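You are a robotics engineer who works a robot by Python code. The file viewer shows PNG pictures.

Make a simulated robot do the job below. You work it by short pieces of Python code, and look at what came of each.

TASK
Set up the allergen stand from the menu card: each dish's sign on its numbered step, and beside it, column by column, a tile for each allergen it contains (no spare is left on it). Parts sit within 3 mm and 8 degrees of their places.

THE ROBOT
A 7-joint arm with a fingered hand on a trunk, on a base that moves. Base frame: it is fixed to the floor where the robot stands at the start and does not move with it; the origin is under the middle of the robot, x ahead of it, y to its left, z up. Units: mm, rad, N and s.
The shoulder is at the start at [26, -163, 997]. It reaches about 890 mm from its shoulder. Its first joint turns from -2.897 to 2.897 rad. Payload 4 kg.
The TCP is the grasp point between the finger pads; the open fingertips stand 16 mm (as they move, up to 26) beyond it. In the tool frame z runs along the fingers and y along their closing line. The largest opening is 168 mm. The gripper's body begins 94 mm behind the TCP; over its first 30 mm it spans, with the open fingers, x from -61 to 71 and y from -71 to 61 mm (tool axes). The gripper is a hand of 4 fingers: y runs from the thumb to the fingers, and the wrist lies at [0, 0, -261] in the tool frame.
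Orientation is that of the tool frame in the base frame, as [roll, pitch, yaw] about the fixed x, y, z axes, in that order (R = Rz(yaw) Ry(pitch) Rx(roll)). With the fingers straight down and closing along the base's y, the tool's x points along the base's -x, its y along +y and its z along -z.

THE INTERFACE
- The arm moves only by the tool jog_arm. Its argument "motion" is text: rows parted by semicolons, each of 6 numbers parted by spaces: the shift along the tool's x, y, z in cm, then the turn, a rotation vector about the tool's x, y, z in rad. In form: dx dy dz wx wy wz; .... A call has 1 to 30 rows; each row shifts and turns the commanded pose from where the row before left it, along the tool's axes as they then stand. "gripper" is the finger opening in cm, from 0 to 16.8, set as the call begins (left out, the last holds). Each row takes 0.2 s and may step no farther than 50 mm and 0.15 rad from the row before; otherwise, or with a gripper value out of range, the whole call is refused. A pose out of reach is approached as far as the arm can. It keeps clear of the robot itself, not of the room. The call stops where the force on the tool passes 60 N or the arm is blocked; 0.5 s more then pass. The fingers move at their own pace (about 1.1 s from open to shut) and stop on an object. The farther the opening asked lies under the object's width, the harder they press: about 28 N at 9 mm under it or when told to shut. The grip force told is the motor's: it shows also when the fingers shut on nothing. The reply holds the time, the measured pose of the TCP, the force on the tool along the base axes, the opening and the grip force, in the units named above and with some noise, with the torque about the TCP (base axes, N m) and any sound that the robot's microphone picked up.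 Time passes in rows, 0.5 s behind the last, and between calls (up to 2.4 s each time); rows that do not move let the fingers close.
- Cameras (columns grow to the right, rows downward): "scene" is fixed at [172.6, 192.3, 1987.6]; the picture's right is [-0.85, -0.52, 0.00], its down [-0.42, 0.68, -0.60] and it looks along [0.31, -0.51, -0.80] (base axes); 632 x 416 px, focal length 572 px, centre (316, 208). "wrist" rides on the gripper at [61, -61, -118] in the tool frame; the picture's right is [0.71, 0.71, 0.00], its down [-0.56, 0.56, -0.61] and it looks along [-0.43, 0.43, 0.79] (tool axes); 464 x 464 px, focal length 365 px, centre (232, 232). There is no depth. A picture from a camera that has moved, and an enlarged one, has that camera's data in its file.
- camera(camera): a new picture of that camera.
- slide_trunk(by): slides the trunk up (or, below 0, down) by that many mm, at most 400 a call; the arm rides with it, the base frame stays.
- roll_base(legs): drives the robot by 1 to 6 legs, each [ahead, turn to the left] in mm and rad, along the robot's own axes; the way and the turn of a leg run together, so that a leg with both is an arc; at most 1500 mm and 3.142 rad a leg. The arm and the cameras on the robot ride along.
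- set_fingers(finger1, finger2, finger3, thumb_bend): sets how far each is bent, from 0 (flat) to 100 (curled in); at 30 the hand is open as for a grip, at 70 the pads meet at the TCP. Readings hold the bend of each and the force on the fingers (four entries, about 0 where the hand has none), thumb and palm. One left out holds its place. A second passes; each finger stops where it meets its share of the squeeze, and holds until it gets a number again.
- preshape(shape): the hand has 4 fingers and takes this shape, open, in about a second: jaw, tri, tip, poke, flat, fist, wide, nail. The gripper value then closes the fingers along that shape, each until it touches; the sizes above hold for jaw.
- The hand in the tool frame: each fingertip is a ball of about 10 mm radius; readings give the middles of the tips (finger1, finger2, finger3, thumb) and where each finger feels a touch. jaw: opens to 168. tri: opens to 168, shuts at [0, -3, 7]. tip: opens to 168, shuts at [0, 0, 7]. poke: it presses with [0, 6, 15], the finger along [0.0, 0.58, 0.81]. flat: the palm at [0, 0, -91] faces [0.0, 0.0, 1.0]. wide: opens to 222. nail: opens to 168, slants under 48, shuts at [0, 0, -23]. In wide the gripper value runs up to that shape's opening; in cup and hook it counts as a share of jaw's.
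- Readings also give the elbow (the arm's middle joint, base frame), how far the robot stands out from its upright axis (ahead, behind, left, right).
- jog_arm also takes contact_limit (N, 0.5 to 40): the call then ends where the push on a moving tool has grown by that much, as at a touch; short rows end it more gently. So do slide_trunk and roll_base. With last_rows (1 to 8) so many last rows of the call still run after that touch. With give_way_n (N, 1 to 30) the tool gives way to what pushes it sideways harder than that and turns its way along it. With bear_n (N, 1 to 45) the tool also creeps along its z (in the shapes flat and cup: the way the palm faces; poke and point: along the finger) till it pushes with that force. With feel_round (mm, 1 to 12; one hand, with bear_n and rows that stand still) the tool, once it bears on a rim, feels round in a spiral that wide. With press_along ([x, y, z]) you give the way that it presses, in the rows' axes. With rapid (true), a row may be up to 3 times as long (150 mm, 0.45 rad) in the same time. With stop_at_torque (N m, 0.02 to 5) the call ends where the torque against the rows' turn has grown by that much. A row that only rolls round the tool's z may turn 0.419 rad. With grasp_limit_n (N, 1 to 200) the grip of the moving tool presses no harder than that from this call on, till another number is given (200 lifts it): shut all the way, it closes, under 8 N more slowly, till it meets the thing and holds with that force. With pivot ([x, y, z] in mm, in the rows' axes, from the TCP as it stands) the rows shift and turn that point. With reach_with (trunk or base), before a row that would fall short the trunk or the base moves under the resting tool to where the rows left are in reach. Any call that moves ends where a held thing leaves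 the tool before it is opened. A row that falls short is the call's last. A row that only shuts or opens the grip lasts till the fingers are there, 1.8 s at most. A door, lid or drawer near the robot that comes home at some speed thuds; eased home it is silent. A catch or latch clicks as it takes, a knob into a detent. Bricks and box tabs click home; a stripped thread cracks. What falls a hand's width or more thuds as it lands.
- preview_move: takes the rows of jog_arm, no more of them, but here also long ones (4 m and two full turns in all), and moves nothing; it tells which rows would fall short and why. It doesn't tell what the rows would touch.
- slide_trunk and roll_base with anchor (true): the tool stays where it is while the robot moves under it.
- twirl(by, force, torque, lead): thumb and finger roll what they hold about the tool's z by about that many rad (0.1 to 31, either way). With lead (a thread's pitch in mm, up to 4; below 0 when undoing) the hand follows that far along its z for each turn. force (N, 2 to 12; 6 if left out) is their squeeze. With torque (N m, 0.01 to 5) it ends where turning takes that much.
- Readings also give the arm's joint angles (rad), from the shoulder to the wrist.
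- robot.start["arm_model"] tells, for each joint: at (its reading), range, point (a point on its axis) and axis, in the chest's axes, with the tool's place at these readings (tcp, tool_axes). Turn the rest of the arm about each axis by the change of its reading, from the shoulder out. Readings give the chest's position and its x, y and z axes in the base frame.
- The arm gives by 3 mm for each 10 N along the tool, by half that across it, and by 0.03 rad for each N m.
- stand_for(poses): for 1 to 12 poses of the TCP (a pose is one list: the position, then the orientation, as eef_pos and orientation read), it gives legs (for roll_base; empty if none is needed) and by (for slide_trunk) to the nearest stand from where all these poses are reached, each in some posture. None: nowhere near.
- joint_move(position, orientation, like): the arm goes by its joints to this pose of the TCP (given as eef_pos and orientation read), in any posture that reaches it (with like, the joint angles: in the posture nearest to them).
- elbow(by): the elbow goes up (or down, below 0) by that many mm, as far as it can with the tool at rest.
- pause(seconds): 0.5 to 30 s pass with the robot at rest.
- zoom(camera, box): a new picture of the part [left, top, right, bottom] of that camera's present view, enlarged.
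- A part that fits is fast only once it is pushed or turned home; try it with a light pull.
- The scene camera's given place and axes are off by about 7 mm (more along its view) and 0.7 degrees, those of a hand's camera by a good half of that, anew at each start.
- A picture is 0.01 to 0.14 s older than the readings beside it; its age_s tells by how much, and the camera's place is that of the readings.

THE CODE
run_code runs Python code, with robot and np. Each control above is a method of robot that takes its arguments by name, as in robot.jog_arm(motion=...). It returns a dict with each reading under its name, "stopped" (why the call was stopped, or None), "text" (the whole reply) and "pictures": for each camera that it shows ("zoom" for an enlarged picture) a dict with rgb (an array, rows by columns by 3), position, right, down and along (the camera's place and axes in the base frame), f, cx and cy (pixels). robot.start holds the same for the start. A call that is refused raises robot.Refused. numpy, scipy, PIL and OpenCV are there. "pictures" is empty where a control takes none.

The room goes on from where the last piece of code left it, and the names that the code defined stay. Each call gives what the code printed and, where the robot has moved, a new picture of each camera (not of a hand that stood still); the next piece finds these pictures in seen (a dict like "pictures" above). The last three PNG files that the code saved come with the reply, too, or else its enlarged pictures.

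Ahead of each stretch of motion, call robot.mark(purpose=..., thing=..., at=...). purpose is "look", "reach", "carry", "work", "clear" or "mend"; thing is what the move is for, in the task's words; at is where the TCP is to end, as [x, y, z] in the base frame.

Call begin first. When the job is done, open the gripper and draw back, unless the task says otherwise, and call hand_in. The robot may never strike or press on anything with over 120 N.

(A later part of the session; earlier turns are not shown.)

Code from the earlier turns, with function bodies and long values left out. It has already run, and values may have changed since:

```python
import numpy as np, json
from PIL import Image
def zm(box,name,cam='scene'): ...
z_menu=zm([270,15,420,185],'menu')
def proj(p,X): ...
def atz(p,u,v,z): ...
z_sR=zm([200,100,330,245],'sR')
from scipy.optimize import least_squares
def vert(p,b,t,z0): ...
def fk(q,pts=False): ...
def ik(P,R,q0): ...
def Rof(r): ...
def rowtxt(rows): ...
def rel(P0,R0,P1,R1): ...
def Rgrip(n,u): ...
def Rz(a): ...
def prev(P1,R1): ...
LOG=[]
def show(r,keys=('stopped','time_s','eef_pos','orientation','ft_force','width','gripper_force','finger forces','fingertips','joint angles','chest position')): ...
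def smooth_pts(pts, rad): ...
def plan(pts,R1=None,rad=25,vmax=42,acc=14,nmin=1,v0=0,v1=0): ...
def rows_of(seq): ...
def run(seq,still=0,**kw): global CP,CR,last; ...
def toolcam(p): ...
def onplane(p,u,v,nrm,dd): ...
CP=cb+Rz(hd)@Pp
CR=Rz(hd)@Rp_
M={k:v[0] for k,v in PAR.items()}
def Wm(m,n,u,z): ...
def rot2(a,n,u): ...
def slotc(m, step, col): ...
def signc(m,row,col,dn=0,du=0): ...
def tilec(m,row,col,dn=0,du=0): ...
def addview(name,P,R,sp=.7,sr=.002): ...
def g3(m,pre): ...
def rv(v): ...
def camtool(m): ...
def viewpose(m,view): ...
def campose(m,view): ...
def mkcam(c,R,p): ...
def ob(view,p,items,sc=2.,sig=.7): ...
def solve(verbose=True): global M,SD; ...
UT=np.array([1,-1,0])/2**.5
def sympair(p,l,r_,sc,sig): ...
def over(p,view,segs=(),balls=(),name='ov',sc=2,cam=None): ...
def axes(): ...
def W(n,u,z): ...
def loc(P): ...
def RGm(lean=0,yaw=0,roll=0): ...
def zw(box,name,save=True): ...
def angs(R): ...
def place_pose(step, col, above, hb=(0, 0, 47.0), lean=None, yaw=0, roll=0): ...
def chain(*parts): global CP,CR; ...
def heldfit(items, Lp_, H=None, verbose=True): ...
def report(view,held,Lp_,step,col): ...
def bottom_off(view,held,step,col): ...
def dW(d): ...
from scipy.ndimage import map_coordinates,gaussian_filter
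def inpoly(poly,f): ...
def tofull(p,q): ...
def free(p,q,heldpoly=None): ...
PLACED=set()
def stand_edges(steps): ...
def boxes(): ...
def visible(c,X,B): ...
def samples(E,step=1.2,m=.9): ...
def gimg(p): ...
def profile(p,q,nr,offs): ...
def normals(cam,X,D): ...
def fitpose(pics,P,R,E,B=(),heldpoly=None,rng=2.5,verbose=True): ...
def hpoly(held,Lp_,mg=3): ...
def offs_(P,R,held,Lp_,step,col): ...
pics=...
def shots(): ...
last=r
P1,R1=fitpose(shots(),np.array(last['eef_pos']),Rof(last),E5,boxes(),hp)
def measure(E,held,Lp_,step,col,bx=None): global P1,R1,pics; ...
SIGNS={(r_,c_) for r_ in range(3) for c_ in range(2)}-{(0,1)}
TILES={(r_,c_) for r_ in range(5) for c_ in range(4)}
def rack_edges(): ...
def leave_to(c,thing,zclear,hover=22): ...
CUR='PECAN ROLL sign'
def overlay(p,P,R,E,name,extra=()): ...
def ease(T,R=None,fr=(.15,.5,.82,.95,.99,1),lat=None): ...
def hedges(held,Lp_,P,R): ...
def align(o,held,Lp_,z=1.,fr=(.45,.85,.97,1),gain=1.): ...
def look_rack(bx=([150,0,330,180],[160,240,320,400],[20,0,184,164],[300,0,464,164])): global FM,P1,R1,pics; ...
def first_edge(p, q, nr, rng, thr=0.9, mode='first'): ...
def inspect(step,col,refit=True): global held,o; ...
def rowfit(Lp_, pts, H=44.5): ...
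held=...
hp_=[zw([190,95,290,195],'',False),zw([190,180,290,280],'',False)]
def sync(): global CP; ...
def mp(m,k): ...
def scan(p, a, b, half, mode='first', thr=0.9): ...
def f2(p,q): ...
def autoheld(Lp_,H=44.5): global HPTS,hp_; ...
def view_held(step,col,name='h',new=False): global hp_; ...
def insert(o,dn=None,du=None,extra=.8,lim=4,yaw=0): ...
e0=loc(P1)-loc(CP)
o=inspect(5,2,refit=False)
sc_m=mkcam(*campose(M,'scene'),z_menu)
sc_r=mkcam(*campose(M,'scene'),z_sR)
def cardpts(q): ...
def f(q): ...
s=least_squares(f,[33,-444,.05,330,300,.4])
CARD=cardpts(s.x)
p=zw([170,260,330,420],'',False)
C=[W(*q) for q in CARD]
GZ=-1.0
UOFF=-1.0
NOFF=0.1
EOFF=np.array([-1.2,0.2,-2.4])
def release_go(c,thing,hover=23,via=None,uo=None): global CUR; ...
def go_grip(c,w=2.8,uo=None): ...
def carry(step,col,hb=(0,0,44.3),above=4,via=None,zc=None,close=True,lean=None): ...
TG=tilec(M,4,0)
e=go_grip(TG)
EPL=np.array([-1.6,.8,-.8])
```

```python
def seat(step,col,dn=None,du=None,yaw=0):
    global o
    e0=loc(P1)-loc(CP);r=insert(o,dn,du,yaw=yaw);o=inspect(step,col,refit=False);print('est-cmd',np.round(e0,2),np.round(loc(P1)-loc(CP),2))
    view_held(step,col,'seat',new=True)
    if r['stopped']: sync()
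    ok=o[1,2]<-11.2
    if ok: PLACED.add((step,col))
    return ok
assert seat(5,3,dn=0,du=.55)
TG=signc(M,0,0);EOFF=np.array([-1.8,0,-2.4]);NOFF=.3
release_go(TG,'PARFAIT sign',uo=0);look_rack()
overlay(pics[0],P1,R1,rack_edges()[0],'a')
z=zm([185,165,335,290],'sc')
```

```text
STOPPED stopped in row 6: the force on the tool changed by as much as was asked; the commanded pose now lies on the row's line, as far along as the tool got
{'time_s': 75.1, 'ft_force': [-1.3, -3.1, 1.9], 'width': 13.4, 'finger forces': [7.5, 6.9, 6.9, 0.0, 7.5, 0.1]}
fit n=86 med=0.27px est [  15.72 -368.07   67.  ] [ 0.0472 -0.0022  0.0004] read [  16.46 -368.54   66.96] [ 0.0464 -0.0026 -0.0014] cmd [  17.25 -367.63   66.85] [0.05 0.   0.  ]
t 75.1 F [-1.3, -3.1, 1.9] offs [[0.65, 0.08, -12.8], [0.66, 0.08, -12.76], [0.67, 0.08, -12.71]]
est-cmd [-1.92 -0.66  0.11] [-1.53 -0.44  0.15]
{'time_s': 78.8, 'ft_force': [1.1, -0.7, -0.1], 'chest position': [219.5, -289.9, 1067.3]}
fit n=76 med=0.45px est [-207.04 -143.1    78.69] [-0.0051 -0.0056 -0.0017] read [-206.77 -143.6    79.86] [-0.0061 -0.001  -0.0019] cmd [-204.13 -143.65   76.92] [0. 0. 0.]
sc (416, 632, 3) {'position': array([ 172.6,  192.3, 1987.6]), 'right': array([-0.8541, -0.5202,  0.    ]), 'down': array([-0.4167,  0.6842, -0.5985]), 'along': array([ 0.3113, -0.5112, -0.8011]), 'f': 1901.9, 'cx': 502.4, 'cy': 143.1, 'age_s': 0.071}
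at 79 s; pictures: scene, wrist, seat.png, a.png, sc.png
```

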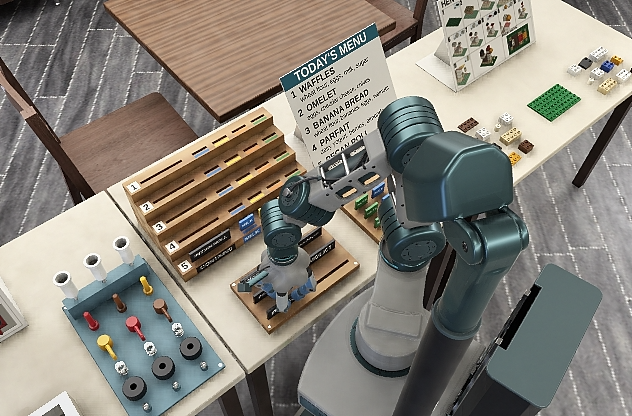

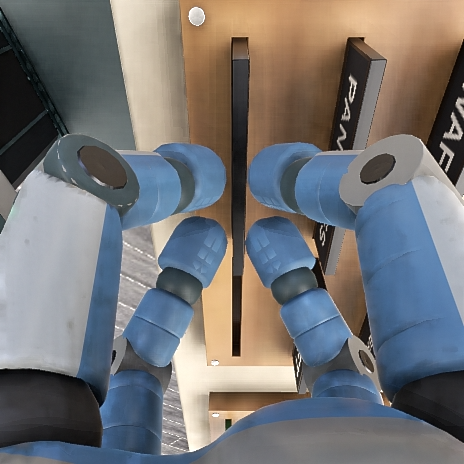

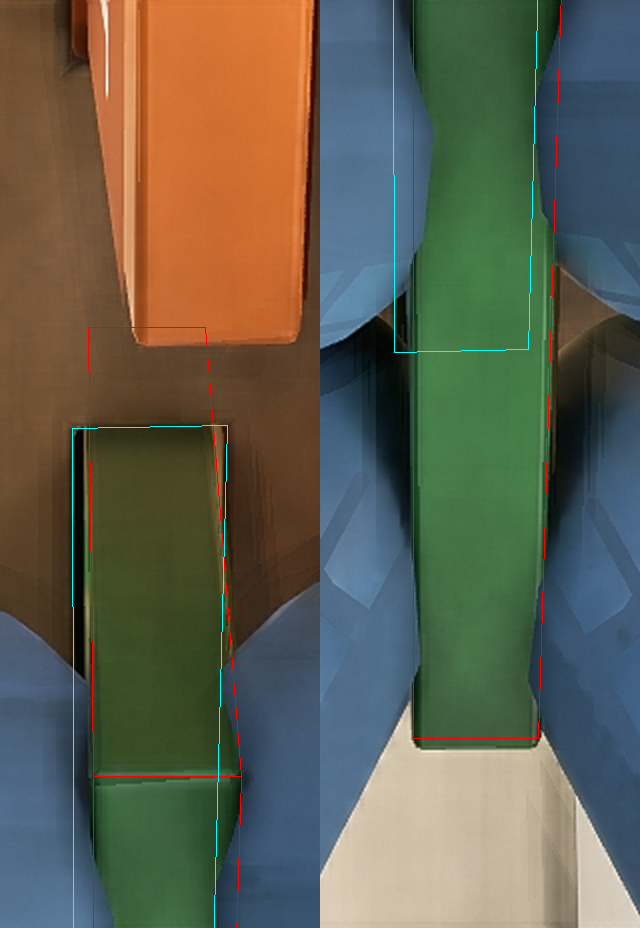

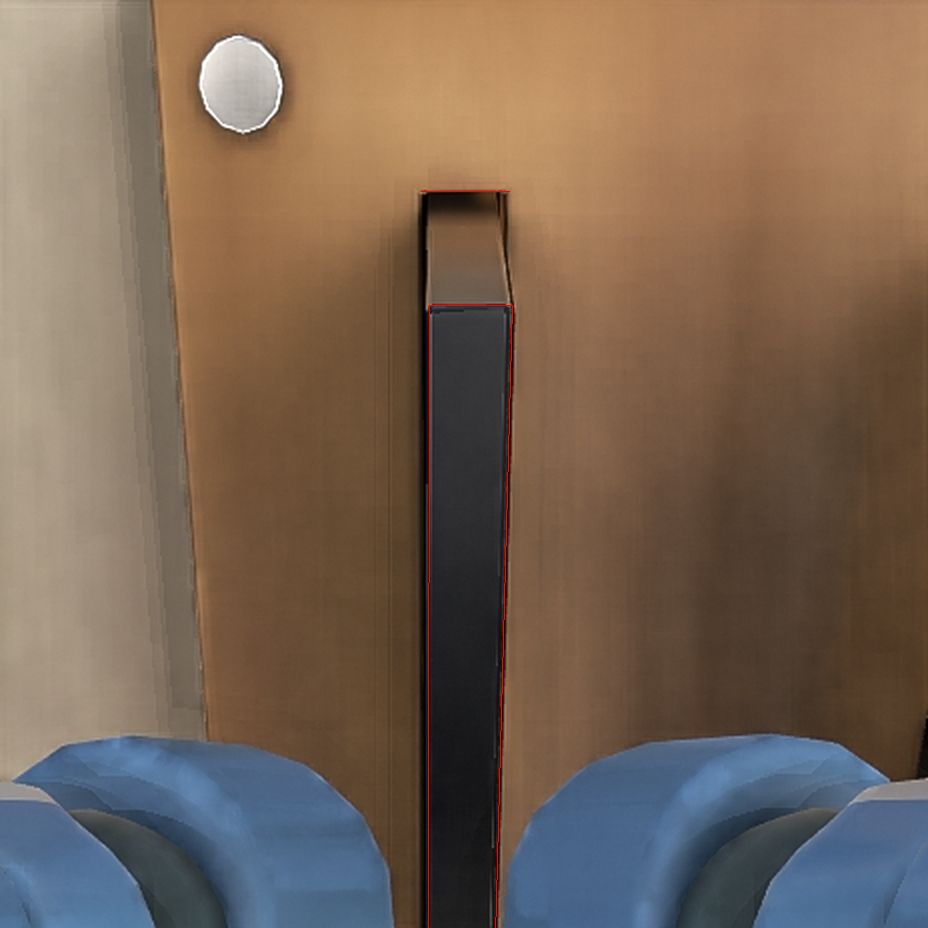

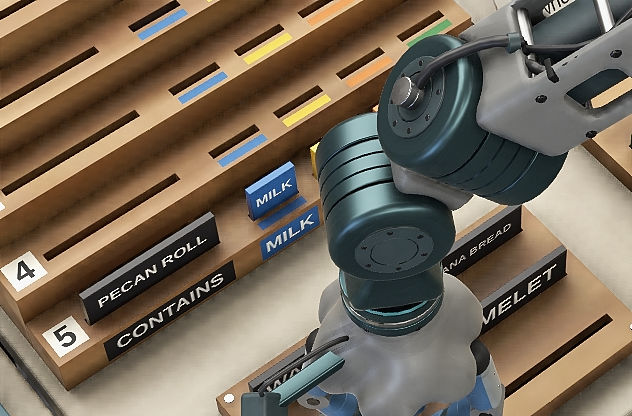

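```python
HS=[]
for d in ([1,0],[0,1],[-1,0],[0,-1]):
    for rr_,zz,rad in ((21,6,11),(30,-6,12),(38,-18,11),(47,-30,11),(57,-43,14),(54,-60,12),(50,-78,12),(43,-105,19),(40,-125,19)): HS.append([d[0]*rr_,d[1]*rr_,zz,rad])
HS+=[[0,0,-115,45],[0,0,-160,45],[0,0,-200,48],[0,0,-255,60],[61,-61,-125,22]];HS=np.array(HS,float)
def obstacles():
    B=[('step%d'%(5-i),[i*45,-404,0],[225,0,35+30*i]) for i in range(5)]
    for st,col in PLACED:
        c=slotc(M,st,col);l=56 if col<0 else 21;B.append((str((st,col)),c+[-6,-l,0],c+[4,l,33]))
    for S,cf,l in ((SIGNS,signc,55),(TILES,tilec,20)):
        for k in S: c=cf(M,*k);B.append(('rack'+str(k),c+[-3,-l,-33],c+[3,l,0]))
    return B
def clearance(seq,Lp_=None,skip0=0,skip1=0):
    n,u=axes();Q=np.array([n,u,[0,0,1]]);S=HS
    if Lp_: S=np.r_[S,[np.r_[b*UT+[0,0,z],3] for b in np.linspace(-Lp_/2+2,Lp_/2-2,7) for z in (42,25)]]
    poses=[(CP,CR)]+list(seq);res={}
    Ps=[(a[0]+(b[0]-a[0])*t,b[1]) for a,b in zip(poses[:-1],poses[1:]) for t in (.25,.5,.75,1)]
    c0=CARD[0]+[-5,4,0];a=CARD[1]-CARD[0];b=CARD[2]-CARD[0];wa,wb=np.linalg.norm(a),np.linalg.norm(b);CQ=np.array([a/wa,b/wb,np.cross(b/wb,a/wa)])
    for P,R in Ps:
        X=(P+S[:,:3]@R.T-W(0,0,0))@Q.T
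        Y=(X-c0)@CQ.T;d=(np.linalg.norm(Y-np.clip(Y,[0,0,-5],[wa,wb,5]),axis=1)-S[:,3]).min();res['card']=min(res.get('card',1e9),d)
        if np.linalg.norm(P-CP)<skip0 or np.linalg.norm(P-seq[-1][0])<skip1: continue
        for nm,lo_,hi_ in obstacles():
            d=(np.linalg.norm(X-np.clip(X,lo_,hi_),axis=1)-S[:,3]).min();res[nm]=min(res.get(nm,1e9),d)
    out=sorted(res.items(),key=lambda kv:kv[1])[:3];print('clear',[(k,round(v,1)) for k,v in out],'card',round(res['card'],1));return out[0][1]
def checked(seq,Lp_,s0,s1):
    assert clearance(seq,Lp_,s0,s1)>4
    t=robot.preview_move(motion=rowtxt(rows_of(seq)))['text'].split('\n')[0]
    assert t.startswith('every'),t
def release_plan(c,hover=24,via=None,uo=None):
    Pg=W(c[0]-NOFF,c[1]+(UOFF if uo is None else uo),c[2]+GZ)-dW(EOFF);Ph=Pg+[0,0,hover]
    l=loc(CP);top=W(l[0]-4,l[1],l[2]+36)
    pts=[top]+(via or [])+[np.r_[Ph[:2],Ph[2]+22],Ph]
    return Pg,[(CP,CR)]+chain(([CP-CR[:,2]*14],None,dict(acc=7,v1=10)),(pts,RGm(),dict(v0=12,rad=[20]+[60]*len(via or [])+[35])))
def release_go(c,thing,hover=24,via=None,uo=None):
    global CUR
    Pg,seq=release_plan(c,hover,via,uo);checked(seq,None,22,5)
    robot.mark(purpose='reach',thing=thing,at=[float(v) for v in Pg]);CUR=thing
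    r=run(seq,gripper=2.1);show(r,('time_s','ft_force','chest position'));return r
def carry(step,col,hb=(0,0,44.3),above=4,via=None,zc=None,close=True,lean=None):
    Ph,Rh=place_pose(step,col,above,hb,lean);Ph=Ph-dW(EPL)
    z1=M['ZT']+(zc or 116);z2=max(z1,Ph[2]+26)
    pts=[np.r_[CP[:2],z1]]+(via or [])+[np.r_[Ph[:2],z2],Ph+[0,0,1.5]]
    seq=chain(([CP+[0,0,16]],None,dict(acc=7,v1=10)),(pts,Rh,dict(v0=12,rad=[14]+[70]*len(via or [])+[24])))+[(Ph,Rh)]
    if close: seq=[(CP,CR)]+seq
    checked(seq,110 if col<0 else 40,20,8)
    robot.mark(purpose='carry',thing=CUR,at=[float(v) for v in place_pose(step,col,-12,hb,lean)[0]])
    r=run(seq,**(dict(gripper=0,grasp_limit_n=8) if close else {}));print(len(seq),{k:r.get(k) for k in('time_s','width','finger forces','ft_force','chest position')});return r
def sync():
    global CP
    CP=np.r_[CP[:2],max(CP[2],P1[2]+2.5)]
e=go_grip(TG,uo=0)
assert abs(e[0])<1.3 and abs(e[1])<2.2 and -2<e[2]<1.8
SIGNS.discard((0,0));EPL=np.array([-1.7,1.3,1.5])
r=carry(4,-1,hb=(.3,-e[1],44.3+e[2]),above=5)
inspect(4,-1);view_held(4,-1)
```

```text
fit n=74 med=0.38px est [-205.74 -141.58   50.14] [-0.0082 -0.0076 -0.0036] read [-204.21 -142.1    50.26] [-0.0061 -0.001  -0.0019] cmd [-203.72 -143.8    49.35] [0. 0. 0.]
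err [ 0.19  2.07 -1.38] est-cmd before [-2.91  0.55  1.77] after [-2.02  2.22  0.79] F [0.4, 0.1, 0.5] [0.0, 0.0, 0.0, 0.1, 0.0, 0.1]
clear [('step4', np.float64(10.1)), ('step3', np.float64(13.1)), ('(5, -1)', np.float64(20.2))] card 283.5
14 {'time_s': 84.5, 'width': 11.5, 'finger forces': [10.3, 6.5, 6.6, 0.1, 10.2, 0.0], 'ft_force': [0.5, -0.1, 0.2], 'chest position': [219.4, -289.9, 1067.7]}
Traceback (most recent call last):
  File "code54", line 55, in <module>
    inspect(4,-1);view_held(4,-1)
    ~~~~~~~^^^^^^
  File "code42", line 51, in inspect
    if refit: held=autoheld(Lp_)
                   ~~~~~~~~^^^^^
  File "code49", line 23, in autoheld
    else: ys=[(0,f2(p0,tl)[1]+12,240,None),(1,f2(p1,tr)[1]-6,237.5,None)]
                                              ~~^^^^^^^
  File "code49", line 7, in f2
    def f2(p,q): return tofull(p,np.array(q)/2)
                                 ~~~~~~~~~~~^~
TypeError: unsupported operand type(s) for /: 'NoneType' and 'int'
at 84 s; pictures: scene, wrist, 317_zoom.png, 320_zoom.png, 321_zoom.png
```

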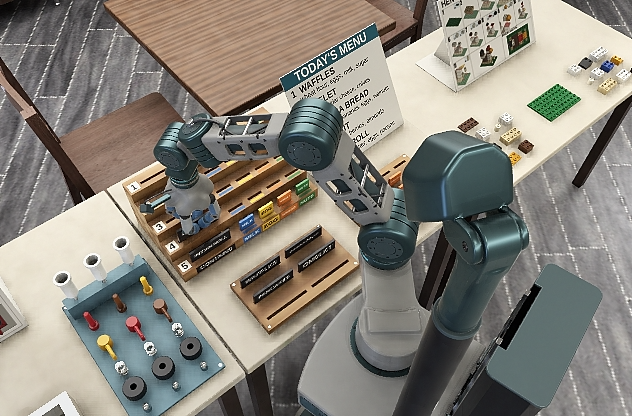

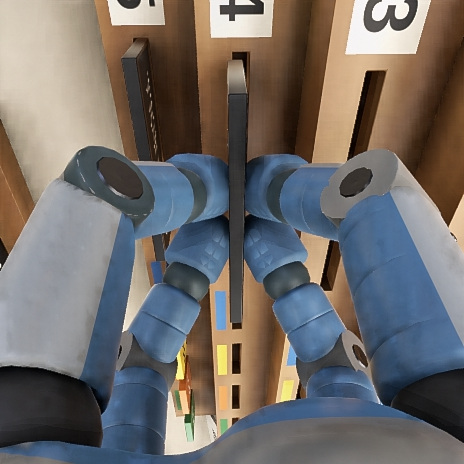

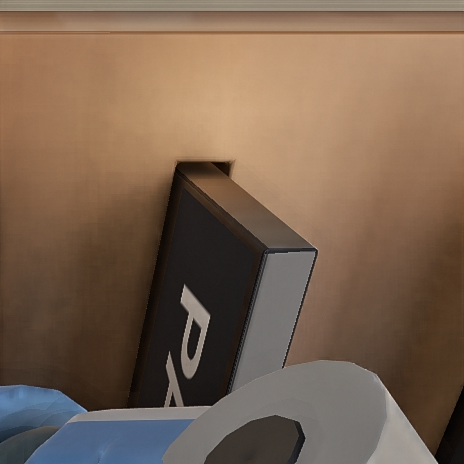

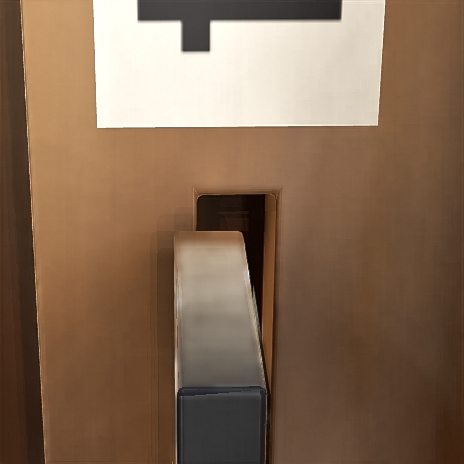

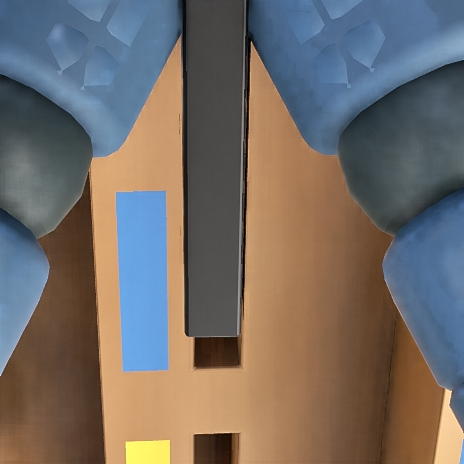

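```python
def autoheld(Lp_,H=44.5):
    global hp_,HPTS
    h=Lp_/2
    if Lp_==40: hp_=[zw([190,95,290,195],'',False),zw([190,180,290,280],'',False)];rr=(253,276)
    else: hp_=[zw([190,10,290,110],'',False),zw([190,250,290,350],'',False)];rr=(290,340)
    p0,p1=hp_;xc=237.5
    tr=scan(p1,(237.5,rr[0]),(237.5,rr[1]),1.2);yr=f2(p1,tr)[1]
    yt=178+(yr-258.8)*1.05 if Lp_==40 else 75+(yr-308.6)*1.33
    tl=scan(p0,(238,yt-7),(238,yt+7),1.5,'max');yt=f2(p0,tl)[1]
    y=min(yt-30,150) if Lp_==40 else yt-18
    l=scan(p0,(xc,y),(xc-14,y),1.5);r_=scan(p0,(xc,y),(xc+14,y),1.5);xc=f2(p0,(l+r_)/2)[0]
    b=scan(p0,(xc,y),(xc,y-32),2.5);yb=f2(p0,b)[1]
    l=scan(p0,(xc,yb+3),(xc-14,yb+3),1);r_=scan(p0,(xc,yb+3),(xc+14,yb+3),1)
    pts=[(0,(0,h,-H),((l[0]+r_[0])/2,b[1]),'xy'),(1,(0,-h,0),tr,'y'),(0,(0,h,0),tl,'y')];ws=[r_[0]-l[0]]
    ys=[(1,216,238.2,(122,146)),(1,yr-1.6,237.8,(112,132)),(0,yt+1.8,238.5,(132,152))] if Lp_==40 else [(0,yt+10,238.5,(150,190)),(1,yr-6,237.5,(95,125))]
    cam=mkcam(*camtool(M),dict(f=365.3,cx=232,cy=232));ul=onplane(cam,238,yt,[0,0,1],0)@UT;ur=onplane(cam,238,yr,[0,0,1],0)@UT
    for i,y,x_,wr in ys:
        l2=scan(hp_[i],(x_,y),(x_-14,y),.8);r2=scan(hp_[i],(x_,y),(x_+14,y),.8)
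        if l2 is None or r2 is None: continue
        uu=-h+Lp_*(onplane(cam,x_,y,[0,0,1],0)@UT-ur)/(ul-ur);w=r2[0]-l2[0];ws.append(w if wr[0]<w<wr[1] else -w)
        if wr[0]<w<wr[1]: pts.append((i,(0,uu,0),(l2+r2)/2,'x'))
    HPTS=pts
    print('widths',np.round(ws).tolist(),'rows',np.round([yb,yt,yr],1).tolist())
    return rowfit(Lp_,pts,H)
inspect(4,-1);view_held(4,-1)
```

```text
widths [142.0, 160.0, 102.0] rows [59.8, 93.4, 322.7]
held [-0.007, -3.851, 2.558, -0.012, 0.009, 0.005] res [0.0, 0.0, -0.0, -0.0, -0.0, -0.0]
fit n=284 med=0.17px est [ 58.9  -86.71 110.01] [ 0.0439  0.0002 -0.0011] read [ 59.88 -87.86 110.66] [ 0.0435  0.0002 -0.0024] cmd [ 61.94 -88.51 111.4 ] [0.05 0.   0.  ]
t 84.5 F [0.5, -0.1, 0.2] offs [[-2.52, -1.82, 2.38], [-2.34, -1.81, 3.05], [-2.16, -1.81, 3.72]]
at 84 s; pictures: h.png
```

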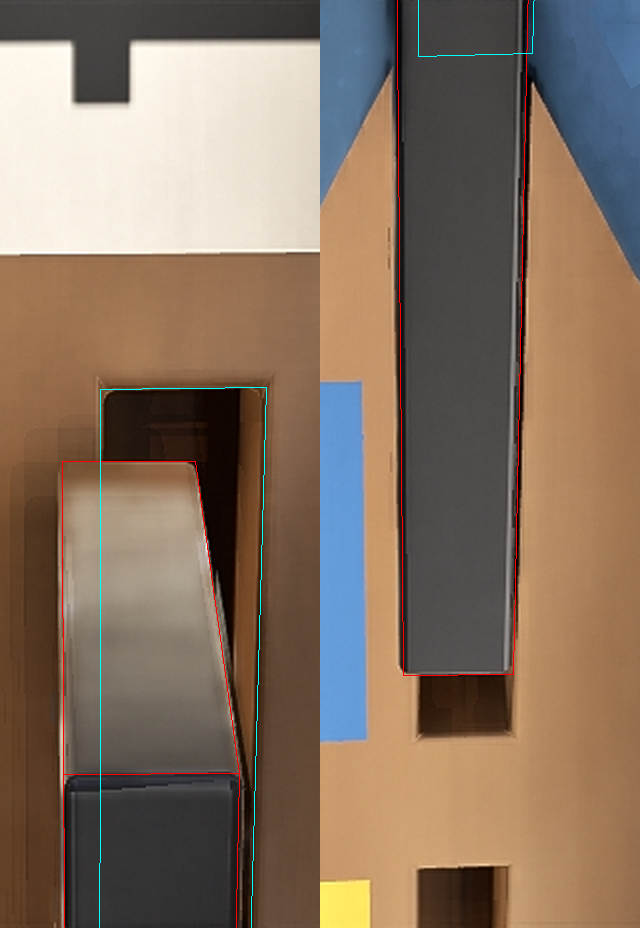

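```python
e0=loc(P1)-loc(CP)
r=run(align(o,held,110,z=2.,fr=(.6,.95,1),gain=.85));o=inspect(4,-1);print(e0,loc(P1)-loc(CP));view_held(4,-1)
```

```text
widths [144.0, 160.0, 102.0] rows [60.4, 95.3, 321.7]
held [-0.012, -4.53, 1.836, -0.004, 0.011, 0.003] res [0.0, 0.0, -0.0, -0.0, -0.0, -0.0]
fit n=294 med=0.16px est [ 60.46 -85.06 109.29] [ 0.0439  0.0003 -0.0012] read [ 60.56 -85.83 109.36] [ 0.0435  0.0002 -0.0024] cmd [ 63.92 -86.97 110.35] [ 0.05   -0.0001 -0.0033]
t 85.6 F [0.7, 0.2, -0.2] offs [[-0.94, -0.5, 1.37], [-0.84, -0.5, 1.6], [-0.74, -0.5, 1.83]]
[-3.04  1.8  -1.39] [-3.46  1.91 -1.06]
at 86 s; pictures: scene, wrist, h.png
```

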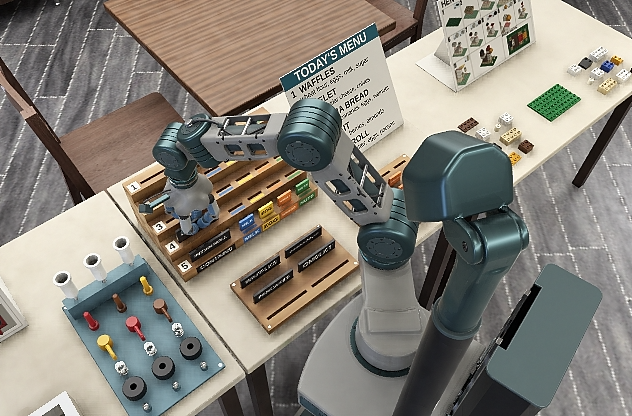

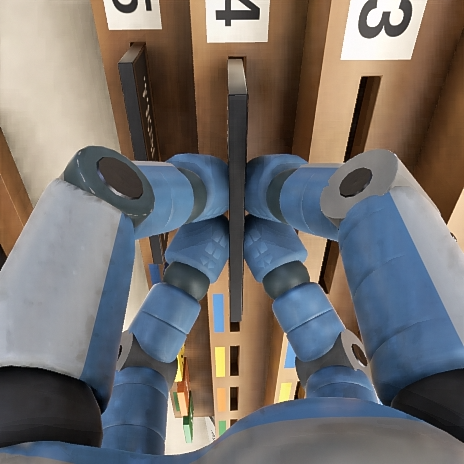

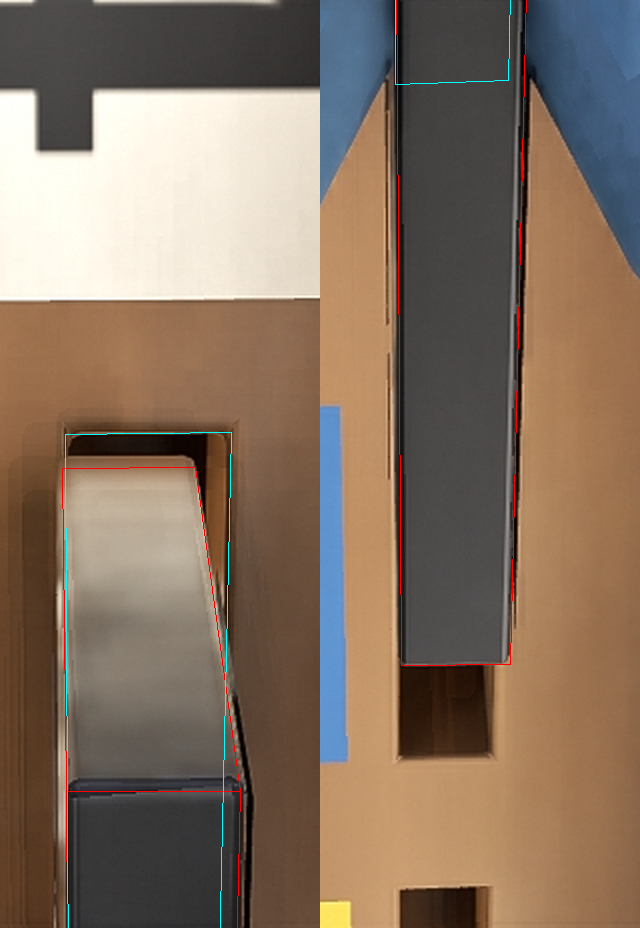

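```python
pts=list(HPTS);pts[0]=(0,pts[0][1],(417,456),'xy');pts[2]=(0,pts[2][1],(440,778),'y')
held=rowfit(110,pts);o=offs_(P1,R1,held,110,4,-1);print(o)
def first_edge(p,q,nr,rng,thr=.9,mode='first'):
    offs=np.arange(rng[0],rng[1],.25);pr=gaussian_filter(profile(p,q,nr,offs).mean(0),1.5)
    pk=[i for i in range(1,len(pr)-1) if pr[i]>=pr[i-1] and pr[i]>pr[i+1]]
    if not pk: return None
    top=max(pr[i] for i in pk)
    if mode=='max': return offs[max(pk,key=lambda i:pr[i])]
    g=[i for i in pk if pr[i]>max(.25,min(thr,.35*top))]
    if not g: return None
    i=g[0];win=3 if mode=='first' else 7.5
    for j in g[1:]:
        if offs[j]-offs[g[0]]<=win and pr[j]>pr[i]: i=j
    return offs[i]
def autoheld(Lp_,H=44.5,new=True):
    global hp_,HPTS
    h=Lp_/2
    if new: hp_=[zw(b,'',False) for b in (([190,95,290,195],[190,180,290,280]) if Lp_==40 else ([190,10,290,110],[190,250,290,350]))]
    rr=(253,276) if Lp_==40 else (290,340)
    p0,p1=hp_;xc=237.5
    tr=scan(p1,(237.5,rr[0]),(237.5,rr[1]),1.2,'outer');yr=f2(p1,tr)[1]
    yt=178+(yr-258.8)*1.05 if Lp_==40 else 75+(yr-308.6)*1.33
    tl=scan(p0,(238,yt-7),(238,yt+7),1.5,'max' if Lp_==40 else 'first');yt=f2(p0,tl)[1]
    y=min(yt-30,150) if Lp_==40 else yt-18
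    l=scan(p0,(xc,y),(xc-14,y),1.5);r_=scan(p0,(xc,y),(xc+14,y),1.5);xc=f2(p0,(l+r_)/2)[0]
    b=scan(p0,(xc,y),(xc,y-32),2.5,'outer');yb=f2(p0,b)[1]
    l=scan(p0,(xc,yb+2),(xc-14,yb+2),.7);r_=scan(p0,(xc,yb+2),(xc+14,yb+2),.7)
    pts=[(0,(0,h,-H),((l[0]+r_[0])/2,b[1]),'xy'),(1,(0,-h,0),tr,'y'),(0,(0,h,0),tl,'y')];ws=[r_[0]-l[0]]
    ys=[(1,216,238.2,(122,146)),(1,yr-1.6,237.8,(112,132)),(0,yt+1.8,238.5,(132,152))] if Lp_==40 else [(0,yt+10,238.5,(150,190)),(1,yr-6,237.5,(95,125))]
    cam=mkcam(*camtool(M),dict(f=365.3,cx=232,cy=232));ul=onplane(cam,238,yt,[0,0,1],0)@UT;ur=onplane(cam,238,yr,[0,0,1],0)@UT
    for i,y,x_,wr in ys:
        l2=scan(hp_[i],(x_,y),(x_-14,y),.8);r2=scan(hp_[i],(x_,y),(x_+14,y),.8)
        if l2 is None or r2 is None: continue
        uu=-h+Lp_*(onplane(cam,x_,y,[0,0,1],0)@UT-ur)/(ul-ur);w=r2[0]-l2[0];ws.append(w if wr[0]<w<wr[1] else -w)
        if wr[0]<w<wr[1]: pts.append((i,(0,uu,0),(l2+r2)/2,'x'))
    HPTS=pts
    print('widths',np.round(ws).tolist(),'rows',np.round([yb,yt,yr],1).tolist())
    return rowfit(Lp_,pts,H)
autoheld(110)
def insert(o,dn=None,du=None,extra=.3,lim=4,yaw=0):
    h=o[1,2];dn=-o[1,0] if dn is None else dn;du=-o[1,1] if du is None else du
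    zs=([h*.45] if h>4 else [])+[max(h-1.6,.2),h+1.5,h+5.5,h+9.5,h+12+extra]
    R=Rz(yaw)@CR
    seq=[(CP+dW([dn-(.5 if z>h+9 else 0),du,-z]),R) for z in zs]
    r=run(seq,contact_limit=lim);print({k:r.get(k) for k in('time_s','ft_force','width','finger forces')});return r
print(seat(4,-1,dn=-o[1,0]*.95,du=-o[1,1]*.7,yaw=-.002))
```

```text
held [-0.023, -3.941, 2.299, -0.004, 0.012, 0.003] res [0.0, 0.0, -0.0, -0.0, -0.0, -0.0]
[[-1.05  0.09  1.83]
 [-0.95  0.09  2.06]
 [-0.84  0.09  2.29]]
widths [130.0, 160.0, 102.0] rows [59.2, 93.9, 321.7]
held [-0.024, -3.948, 2.312, -0.004, 0.007, 0.003] res [0.0, 0.0, -0.0, -0.0, -0.0, -0.0]
{'time_s': 87.2, 'ft_force': [0.3, 0.3, 0.9], 'width': 10.9, 'finger forces': [11.4, 6.4, 6.9, 0.0, 10.2, 0.1]}
fit n=255 med=0.19px est [ 61.03 -85.65  95.12] [ 0.0454  0.0006 -0.0015] read [ 62.59 -87.46  94.66] [ 0.045   0.0017 -0.0024] cmd [ 64.33 -87.04  95.99] [ 0.05   -0.0001 -0.0053]
t 87.2 F [0.3, 0.3, 0.9] offs [[-0.41, -0.48, -12.33], [-0.33, -0.48, -12.12], [-0.24, -0.48, -11.91]]
est-cmd [-3.46  1.91 -1.06] [-3.3   1.39 -0.87]
True
at 87 s; pictures: scene, wrist, seat.png
```

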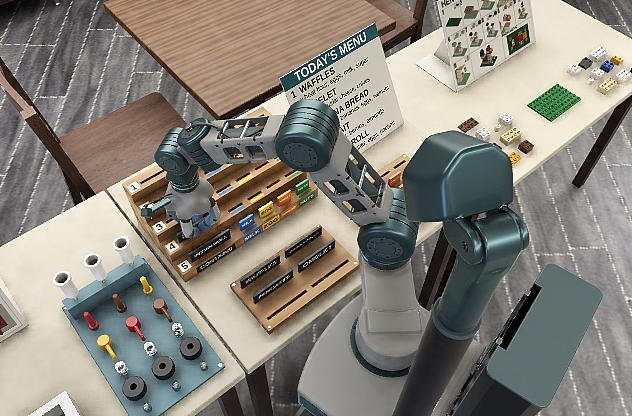

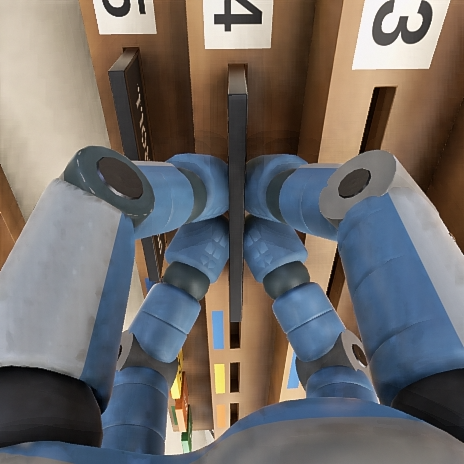

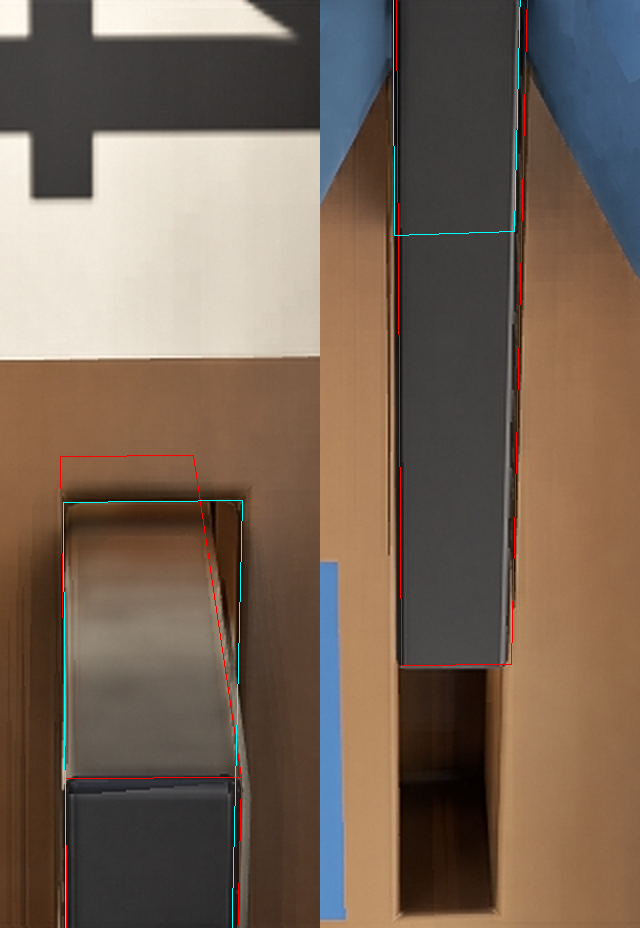

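```python
def release_go(c,thing,hover=24,via=None,uo=None):
    global CUR
    Pg,seq=release_plan(c,hover,via,uo);checked(seq,None,22,5)
    robot.mark(purpose='reach',thing=thing,at=[float(v) for v in Pg]);CUR=thing
    r=run(seq,gripper=1.85);show(r,('time_s','ft_force','chest position'));return r
NAMES={0:'NUTS',1:'MILK',2:'WHEAT',3:'EGG'};RACKCOL={0:1,1:3,2:2,3:0}
def fetch_tile(step,col,via_out=None,via_in=None):
    global TG,e
    rc=RACKCOL[col];row=max(r_ for r_,c_ in TILES if c_==rc);TG=tilec(M,row,rc)
    release_go(TG,NAMES[rc]+' tile',via=via_out);look_rack()
    assert np.abs(loc(P1)-loc(last['eef_pos'])).max()<3.2
    e=go_grip(TG,w=2.5)
    assert abs(e[0])<1.4 and abs(e[1])<2.2 and -2<e[2]<1.9
    TILES.discard((row,rc))
    try: carry(step,col,hb=(0.2,-e[1]-.3,43.6+e[2]),above=4.5,via=via_in)
    except AssertionError: TILES.add((row,rc));raise
    inspect(step,col);view_held(step,col)
EOFF=np.array([-1.3,0.3,-1.5]);NOFF=.1;EPL=np.array([-2.3,.9,-.8])
fetch_tile(4,0)
```

```text
clear [('(4, -1)', np.float64(6.6)), ('step3', np.float64(12.4)), ('rack(3, 1)', np.float64(16.4))] card 89.7
{'time_s': 91.6, 'ft_force': [0.9, -0.7, -0.3], 'chest position': [219.0, -290.3, 1064.9]}
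fit n=246 med=0.26px est [-105.36 -519.34   77.96] [-0.0038  0.0021  0.0046] read [-105.9  -519.74   78.56] [-0.0011  0.0025  0.0041] cmd [-103.29 -520.45   77.18] [-0. -0.  0.]
fit n=195 med=0.50px est [-103.98 -521.23   50.6 ] [-0.0008  0.0011  0.0049] read [-105.05 -520.4    49.96] [-0.0033  0.0018  0.0041] cmd [-103.15 -520.86   50.5 ] [-0. -0.  0.]
err [ 0.61 -1.08 -1.08] est-cmd before [-2.07  1.11  0.78] after [-0.83 -0.37  0.1 ] F [-0.2, 0.1, 0.8] [0.0, 0.1, 0.1, 0.1, 0.1, 0.0]
clear [('step4', np.float64(11.0)), ('rack(2, 1)', np.float64(12.3)), ('step3', np.float64(13.2))] card 80.1
STOPPED stopped in row 7: the held thing left the tool; the commanded pose is now the measured one
17 {'time_s': 95.0, 'width': 0.7, 'finger forces': [0.1, 0.0, 0.1, 0.1, 0.0, 0.0], 'ft_force': [1.3, 0.5, 0.0], 'chest position': [219.5, -289.8, 1064.9]}
Traceback (most recent call last):
  File "code58", line 17, in fetch_tile
    inspect(step,col);view_held(step,col)
    ~~~~~~~^^^^^^^^^^
  File "code42", line 51, in inspect
    if refit: held=autoheld(Lp_)
                   ~~~~~~~~^^^^^
  File "code57", line 21, in autoheld
    tr=scan(p1,(237.5,rr[0]),(237.5,rr[1]),1.2,'outer');yr=f2(p1,tr)[1]
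                                                           ~~^^^^^^^
  File "code49", line 7, in f2
    def f2(p,q): return tofull(p,np.array(q)/2)
                                 ~~~~~~~~~~~^~
TypeError: unsupported operand type(s) for /: 'NoneType' and 'int'
at 95 s; pictures: scene, wrist, 357_zoom.png, 360_zoom.png, 361_zoom.png
```

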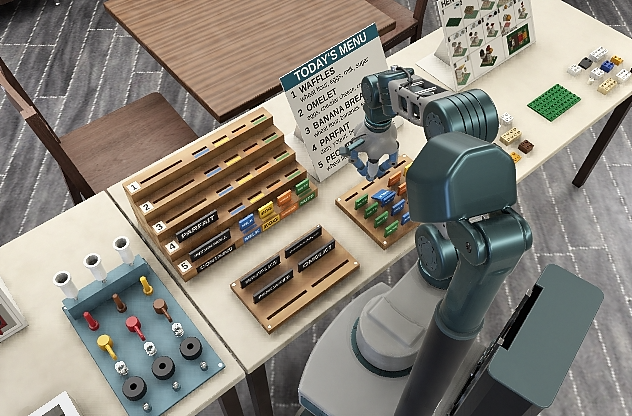

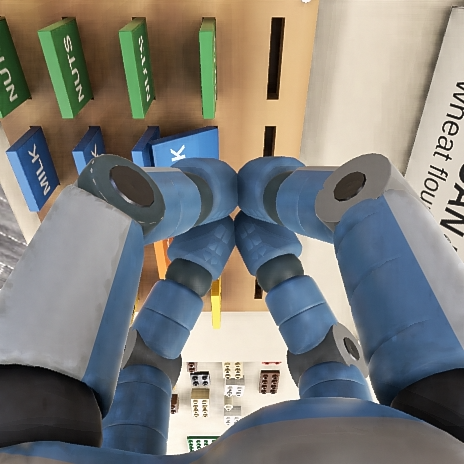

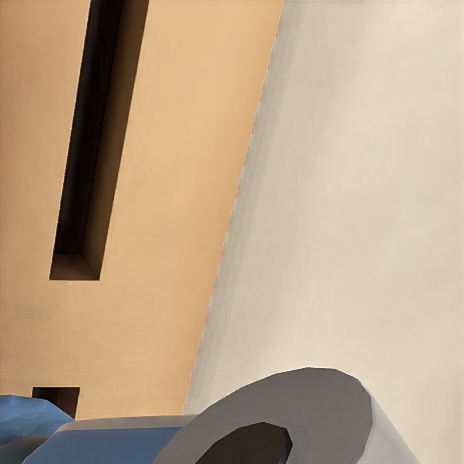

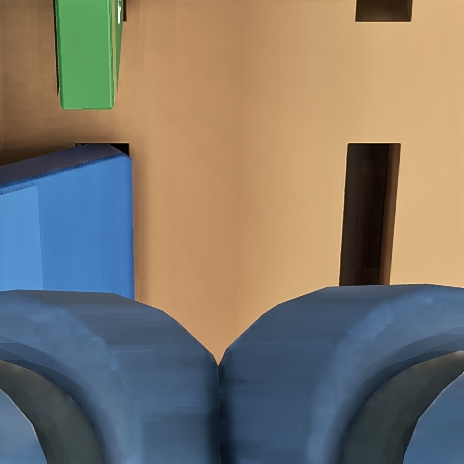

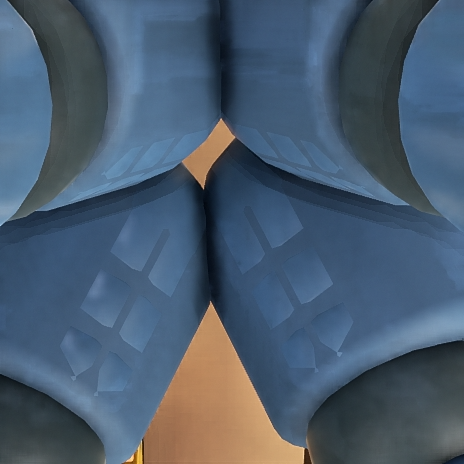

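```python
print(last['text'])
CP=np.array(last['eef_pos'])+dW([1.2,-.5,0]);CR=Rof(last);print(loc(last['eef_pos']),angs(CR))
zs=zm([352,165,422,225],'sc');Image.fromarray(zs['rgb']).resize((1264,832),Image.LANCZOS).save('sc.png')
wa=zw([115,105,245,235],'wa')
look_rack(([150,0,330,180],[160,240,320,400],[0,0,180,180]))
print([ (l[2]['time_s'],l[2]['width']) for l in LOG[-6:]])
```

```text
time_s: 95.0
eef_pos: [517.9, -656.6, 920.4]
orientation: [3.137, -0.002, 0.462]
ft_force: [1.3, 0.5, 0.0]
torque: [-0.05, 0.01, -0.03]
width: 0.7
gripper_force: 0.1
shape: jaw
bend: [68.0, 69.0, 68.0, 70.0]
finger forces: [0.1, 0.0, 0.1, 0.1, 0.0, 0.0]
fingertips: [[11.9, 0.7, 8.1], [0.1, 10.7, 8.4], [-13.5, 0.4, 7.5], [-0.2, -11.0, 6.2]]
joint angles: [1.669, -1.126, 0.164, 2.028, -0.002, 0.944, 0.476]
elbow: [308.1, -504.7, 1319.2]
joints allow a turn about the tool's z of: [2.618, -3.491]
trunk travel left (down, up): [-549.0, 41.0]
robot x, y, heading: [219.6, -288.3, -0.087]
stands out: [388.0, 262.0, 267.0, 395.0]
chest position: [219.5, -289.8, 1064.9]
chest axes: [[0.9959, -0.091, -0.0008], [0.091, 0.9959, -0.0006], [0.0008, 0.0005, 1.0]]
stopped in row 7: the held thing left the tool; the commanded pose is now the measured one
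[ -88.71 -496.05  119.96] [ 0.0047 -0.0018  0.0041]
sc (416, 632, 3) {'position': array([ 172.6,  192.3, 1987.6]), 'right': array([-0.8541, -0.5202,  0.    ]), 'down': array([-0.4167,  0.6842, -0.5985]), 'along': array([ 0.3113, -0.5112, -0.8011]), 'f': 3962.2, 'cx': -176.3, 'cy': 298.1, 'age_s': 0.09}
fit n=256 med=0.26px est [ -91.13 -497.92  119.58] [ 0.0065 -0.0011  0.0018] read [ -88.71 -496.05  119.96] [ 0.0047 -0.0018  0.0041] cmd [ -87.51 -496.55  119.96] [ 0.0047 -0.0018  0.0041]
[(84.5, 11.5), (85.6, 11.0), (87.2, 10.9), (91.6, 17.7), (92.7, 25.0), (95.0, 0.7)]
at 95 s; pictures: sc.png, wa.png
```

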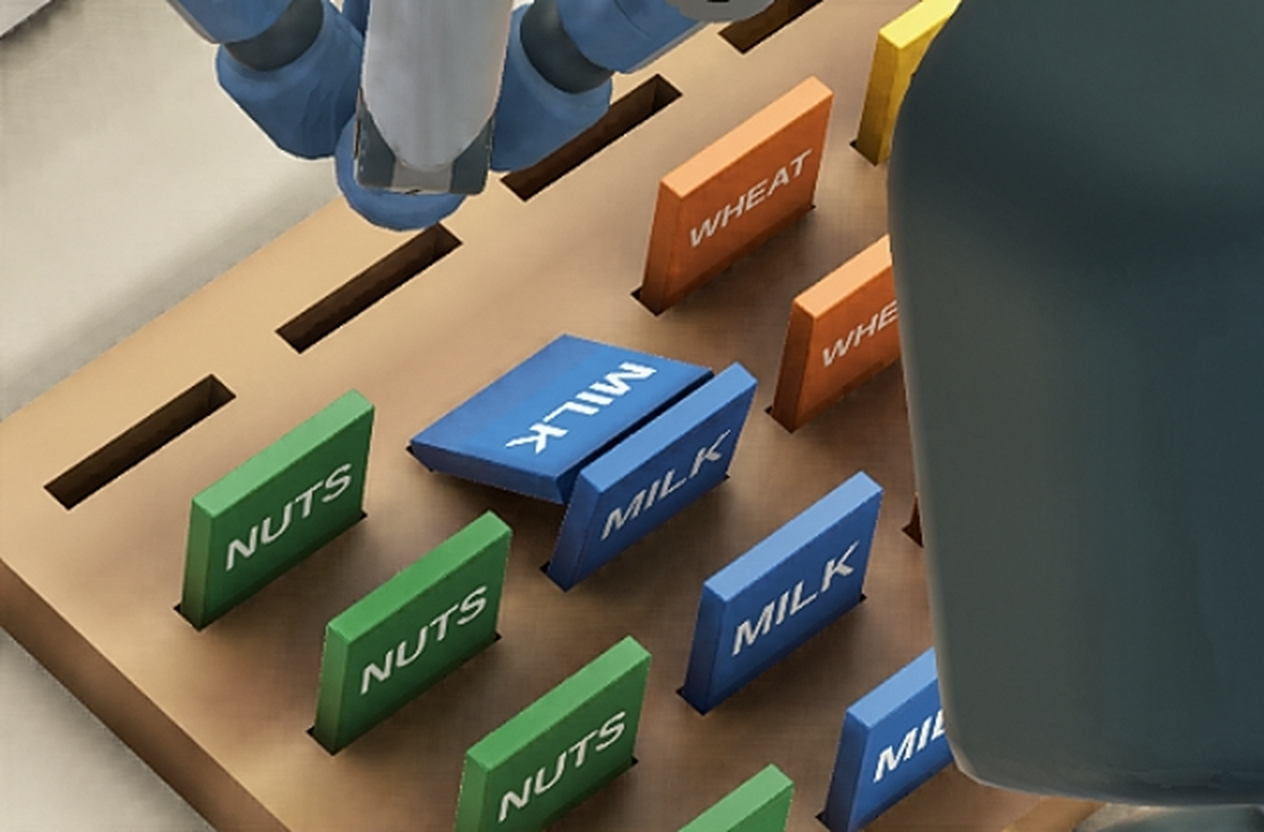

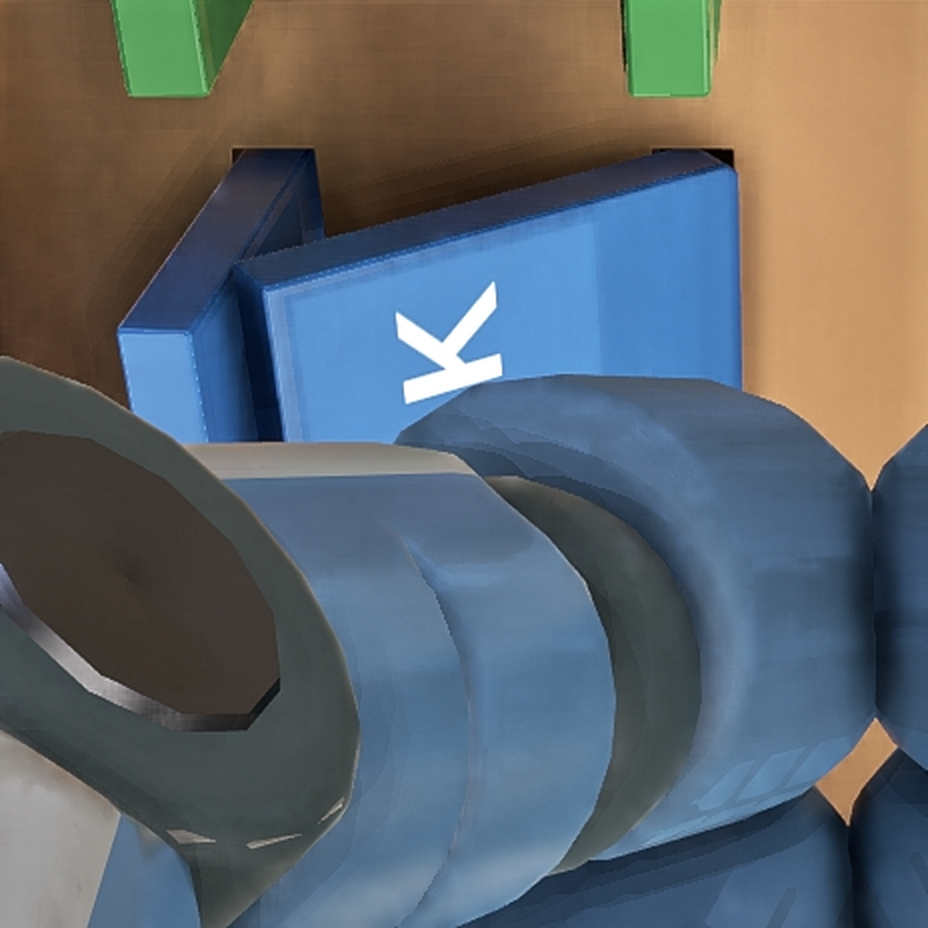

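```python
ct,Rc=camtool(M);cw=mkcam(P1+R1@ct,R1@Rc,wa);cs=mkcam(*campose(M,'scene'),zs)
def fallen(obs,x0):
    def pt(x,X): return W(*(x[:3]+rv([0,0,x[4]])@rv([0,-x[3],0])@rv([x[5],0,0])@np.array(X,float)))
    def f(x): return np.r_[np.concatenate([(proj(c,pt(x,X))[0]-np.array(q)/2) for c,X,q in obs]),x[4]/.05,x[5]/.05]
    s=least_squares(f,x0);print(np.round(s.x,3),np.round(s.fun,1))
    for nm,X in (('bottom front',(-3,0,0)),('bottom back',(3,0,0)),('top front',(-3,0,44.6)),('top back',(3,0,44.6))): print(nm,loc(pt(s.x,X)))
    return s.x
Hh=44.6
xf=fallen([(cs,(3,20,0),(410,441)),(cs,(3,-20,0),(563,333)),(cs,(3,-20,Hh),(712,370)),(cs,(3,20,Hh),(558,476)),(cs,(-3,20,Hh),(561,501)),(cw,(3,20,Hh),(264,288)),(cw,(-3,20,Hh),(232,264)),(cw,(3,20,0),(738,168))],[-104,-519,20,.9,0,0])
print('slot',tilec(M,3,1),'neighbour top back',[loc(atz(cw,u/2,v/2,M['ZT']+52.7)) for u,v in [(118,329),(189,331)]],tilec(M,2,1))
```

```text
[-1.02563e+02 -5.19132e+02  1.90750e+01  9.48000e-01 -4.00000e-03
 -1.30000e-02] [-1.2 -0.6  1.2  0.4  1.  -1.3 -2.3  0.2  1.5  1.8  0.4  1.  -0.7 -0.4
  0.5 -0.6 -0.1 -0.3]
bottom front [-104.31 -519.13   16.64]
bottom back [-100.81 -519.14   21.51]
top front [-140.53 -518.41   42.65]
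top back [-137.03 -518.43   47.53]
slot [-104.49054996 -519.15384832   52.67896518] neighbour top back [array([-147.14, -499.15,   52.7 ]), array([-141.76, -499.31,   52.7 ])] [-140.52165325 -519.14830755   52.67896518]
at 95 s; pictures: none, as the robot has not moved
```

```python
CP,CR=P1.copy(),R1.copy()
LEANING=True
_obs0=obstacles
def obstacles():
    B=_obs0()
    if LEANING: B+=[('leaning',[-148,-540,20],[-120,-499,53]),('leaning2',[-120,-540,20],[-100,-499,37])]
    return B
_re0=rack_edges
def rack_edges():
    E,B=_re0()
    if LEANING:
        def bad(s):
            l=loc((s[0]+s[1])/2);return -150<l[0]<-98 and -542<l[1]<-496
        E=[s for s in E if not bad(s)];B=B+[([-149,-540,20],[-120,-498,53]),([-120,-540,20],[-100,-498,37])]
    return E,B
EOFF=np.array([0,0,-.5]);EPL=np.array([-.6,.5,0]);GZ=-.6
def close():
    r=run([],still=1,gripper=0,grasp_limit_n=10)
    ff=np.array(r['finger forces'])[[0,1,2,4]]
    if ff.min()<3.5: r=run([],still=1);ff=np.array(r['finger forces'])[[0,1,2,4]]
    print('grip',r['time_s'],r['width'],ff.tolist(),r.get('touch'),r['ft_force']);return ff.min()>3.5 and r['width']>9
def carry(step,col,hb=(0,0,44.3),above=4,via=None,zc=None,lean=None):
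    Ph,Rh=place_pose(step,col,above,hb,lean);Ph=Ph-dW(EPL)
    z1=M['ZT']+(zc or 116);z2=max(z1,Ph[2]+26)
    pts=[np.r_[CP[:2],z1]]+(via or [])+[np.r_[Ph[:2],z2],Ph+[0,0,1.5]]
    seq=chain(([CP+[0,0,17]],None,dict(acc=4,v1=8)),(pts,Rh,dict(v0=6,rad=[14]+[70]*len(via or [])+[24])))+[(Ph,Rh)]
    checked(seq,110 if col<0 else 40,20,8)
    robot.mark(purpose='carry',thing=CUR,at=[float(v) for v in place_pose(step,col,-12,hb,lean)[0]])
    r=run(seq);print(len(seq),{k:r.get(k) for k in('time_s','width','finger forces','ft_force','chest position')});assert not r['stopped'];return r
TG=tilec(M,3,0);CUR='NUTS tile'
Pg=W(TG[0]-NOFF,TG[1]+UOFF,TG[2]+GZ)-dW(EOFF)
seq=plan([Pg+[0,0,46],Pg+[0,0,24]],RGm(),rad=30);checked(seq,None,0,5)
robot.mark(purpose='reach',thing=CUR,at=[float(v) for v in Pg])
r=run(seq,gripper=2.5);look_rack();e=go_grip(TG,w=2.5)
assert abs(e[0])<1.4 and abs(e[1])<2.2 and -2<e[2]<1.9
print(close());a=zw([160,110,320,270],'a')
```

```text
clear [('rack(3, 0)', np.float64(16.2)), ('rack(2, 0)', np.float64(19.6)), ('leaning', np.float64(21.3))] card 120.3
fit n=145 med=0.41px est [-102.66 -461.14   73.45] [ 0.0071 -0.0053  0.0039] read [-102.83 -460.08   75.46] [ 0.0025 -0.0025  0.0041] cmd [-104.58 -462.13   76.58] [-0. -0.  0.]
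fit n=108 med=0.26px est [-102.77 -462.98   53.58] [ 0.0086 -0.0045  0.0035] read [-103.67 -462.27   54.86] [ 0.0025 -0.0025  0.0041] cmd [-105.64 -462.72   54.81] [-0. -0.  0.]
err [ 1.81 -0.85  1.5 ] est-cmd before [ 1.92  0.99 -3.13] after [ 2.87 -0.26 -1.23] F [1.0, 0.1, -0.8] [0.0, 0.1, 0.1, 0.0, 0.0, 0.0]
Traceback (most recent call last):
  File "code61", line 35, in <module>
    assert abs(e[0])<1.4 and abs(e[1])<2.2 and -2<e[2]<1.9
           ^^^^^^^^^^^^^^^^^^^^^^^^^^^^^^^^^^^^^^^^^^^^^^^
AssertionError
at 97 s; pictures: scene, wrist, 376_zoom.png, 377_zoom.png, 378_zoom.png
```

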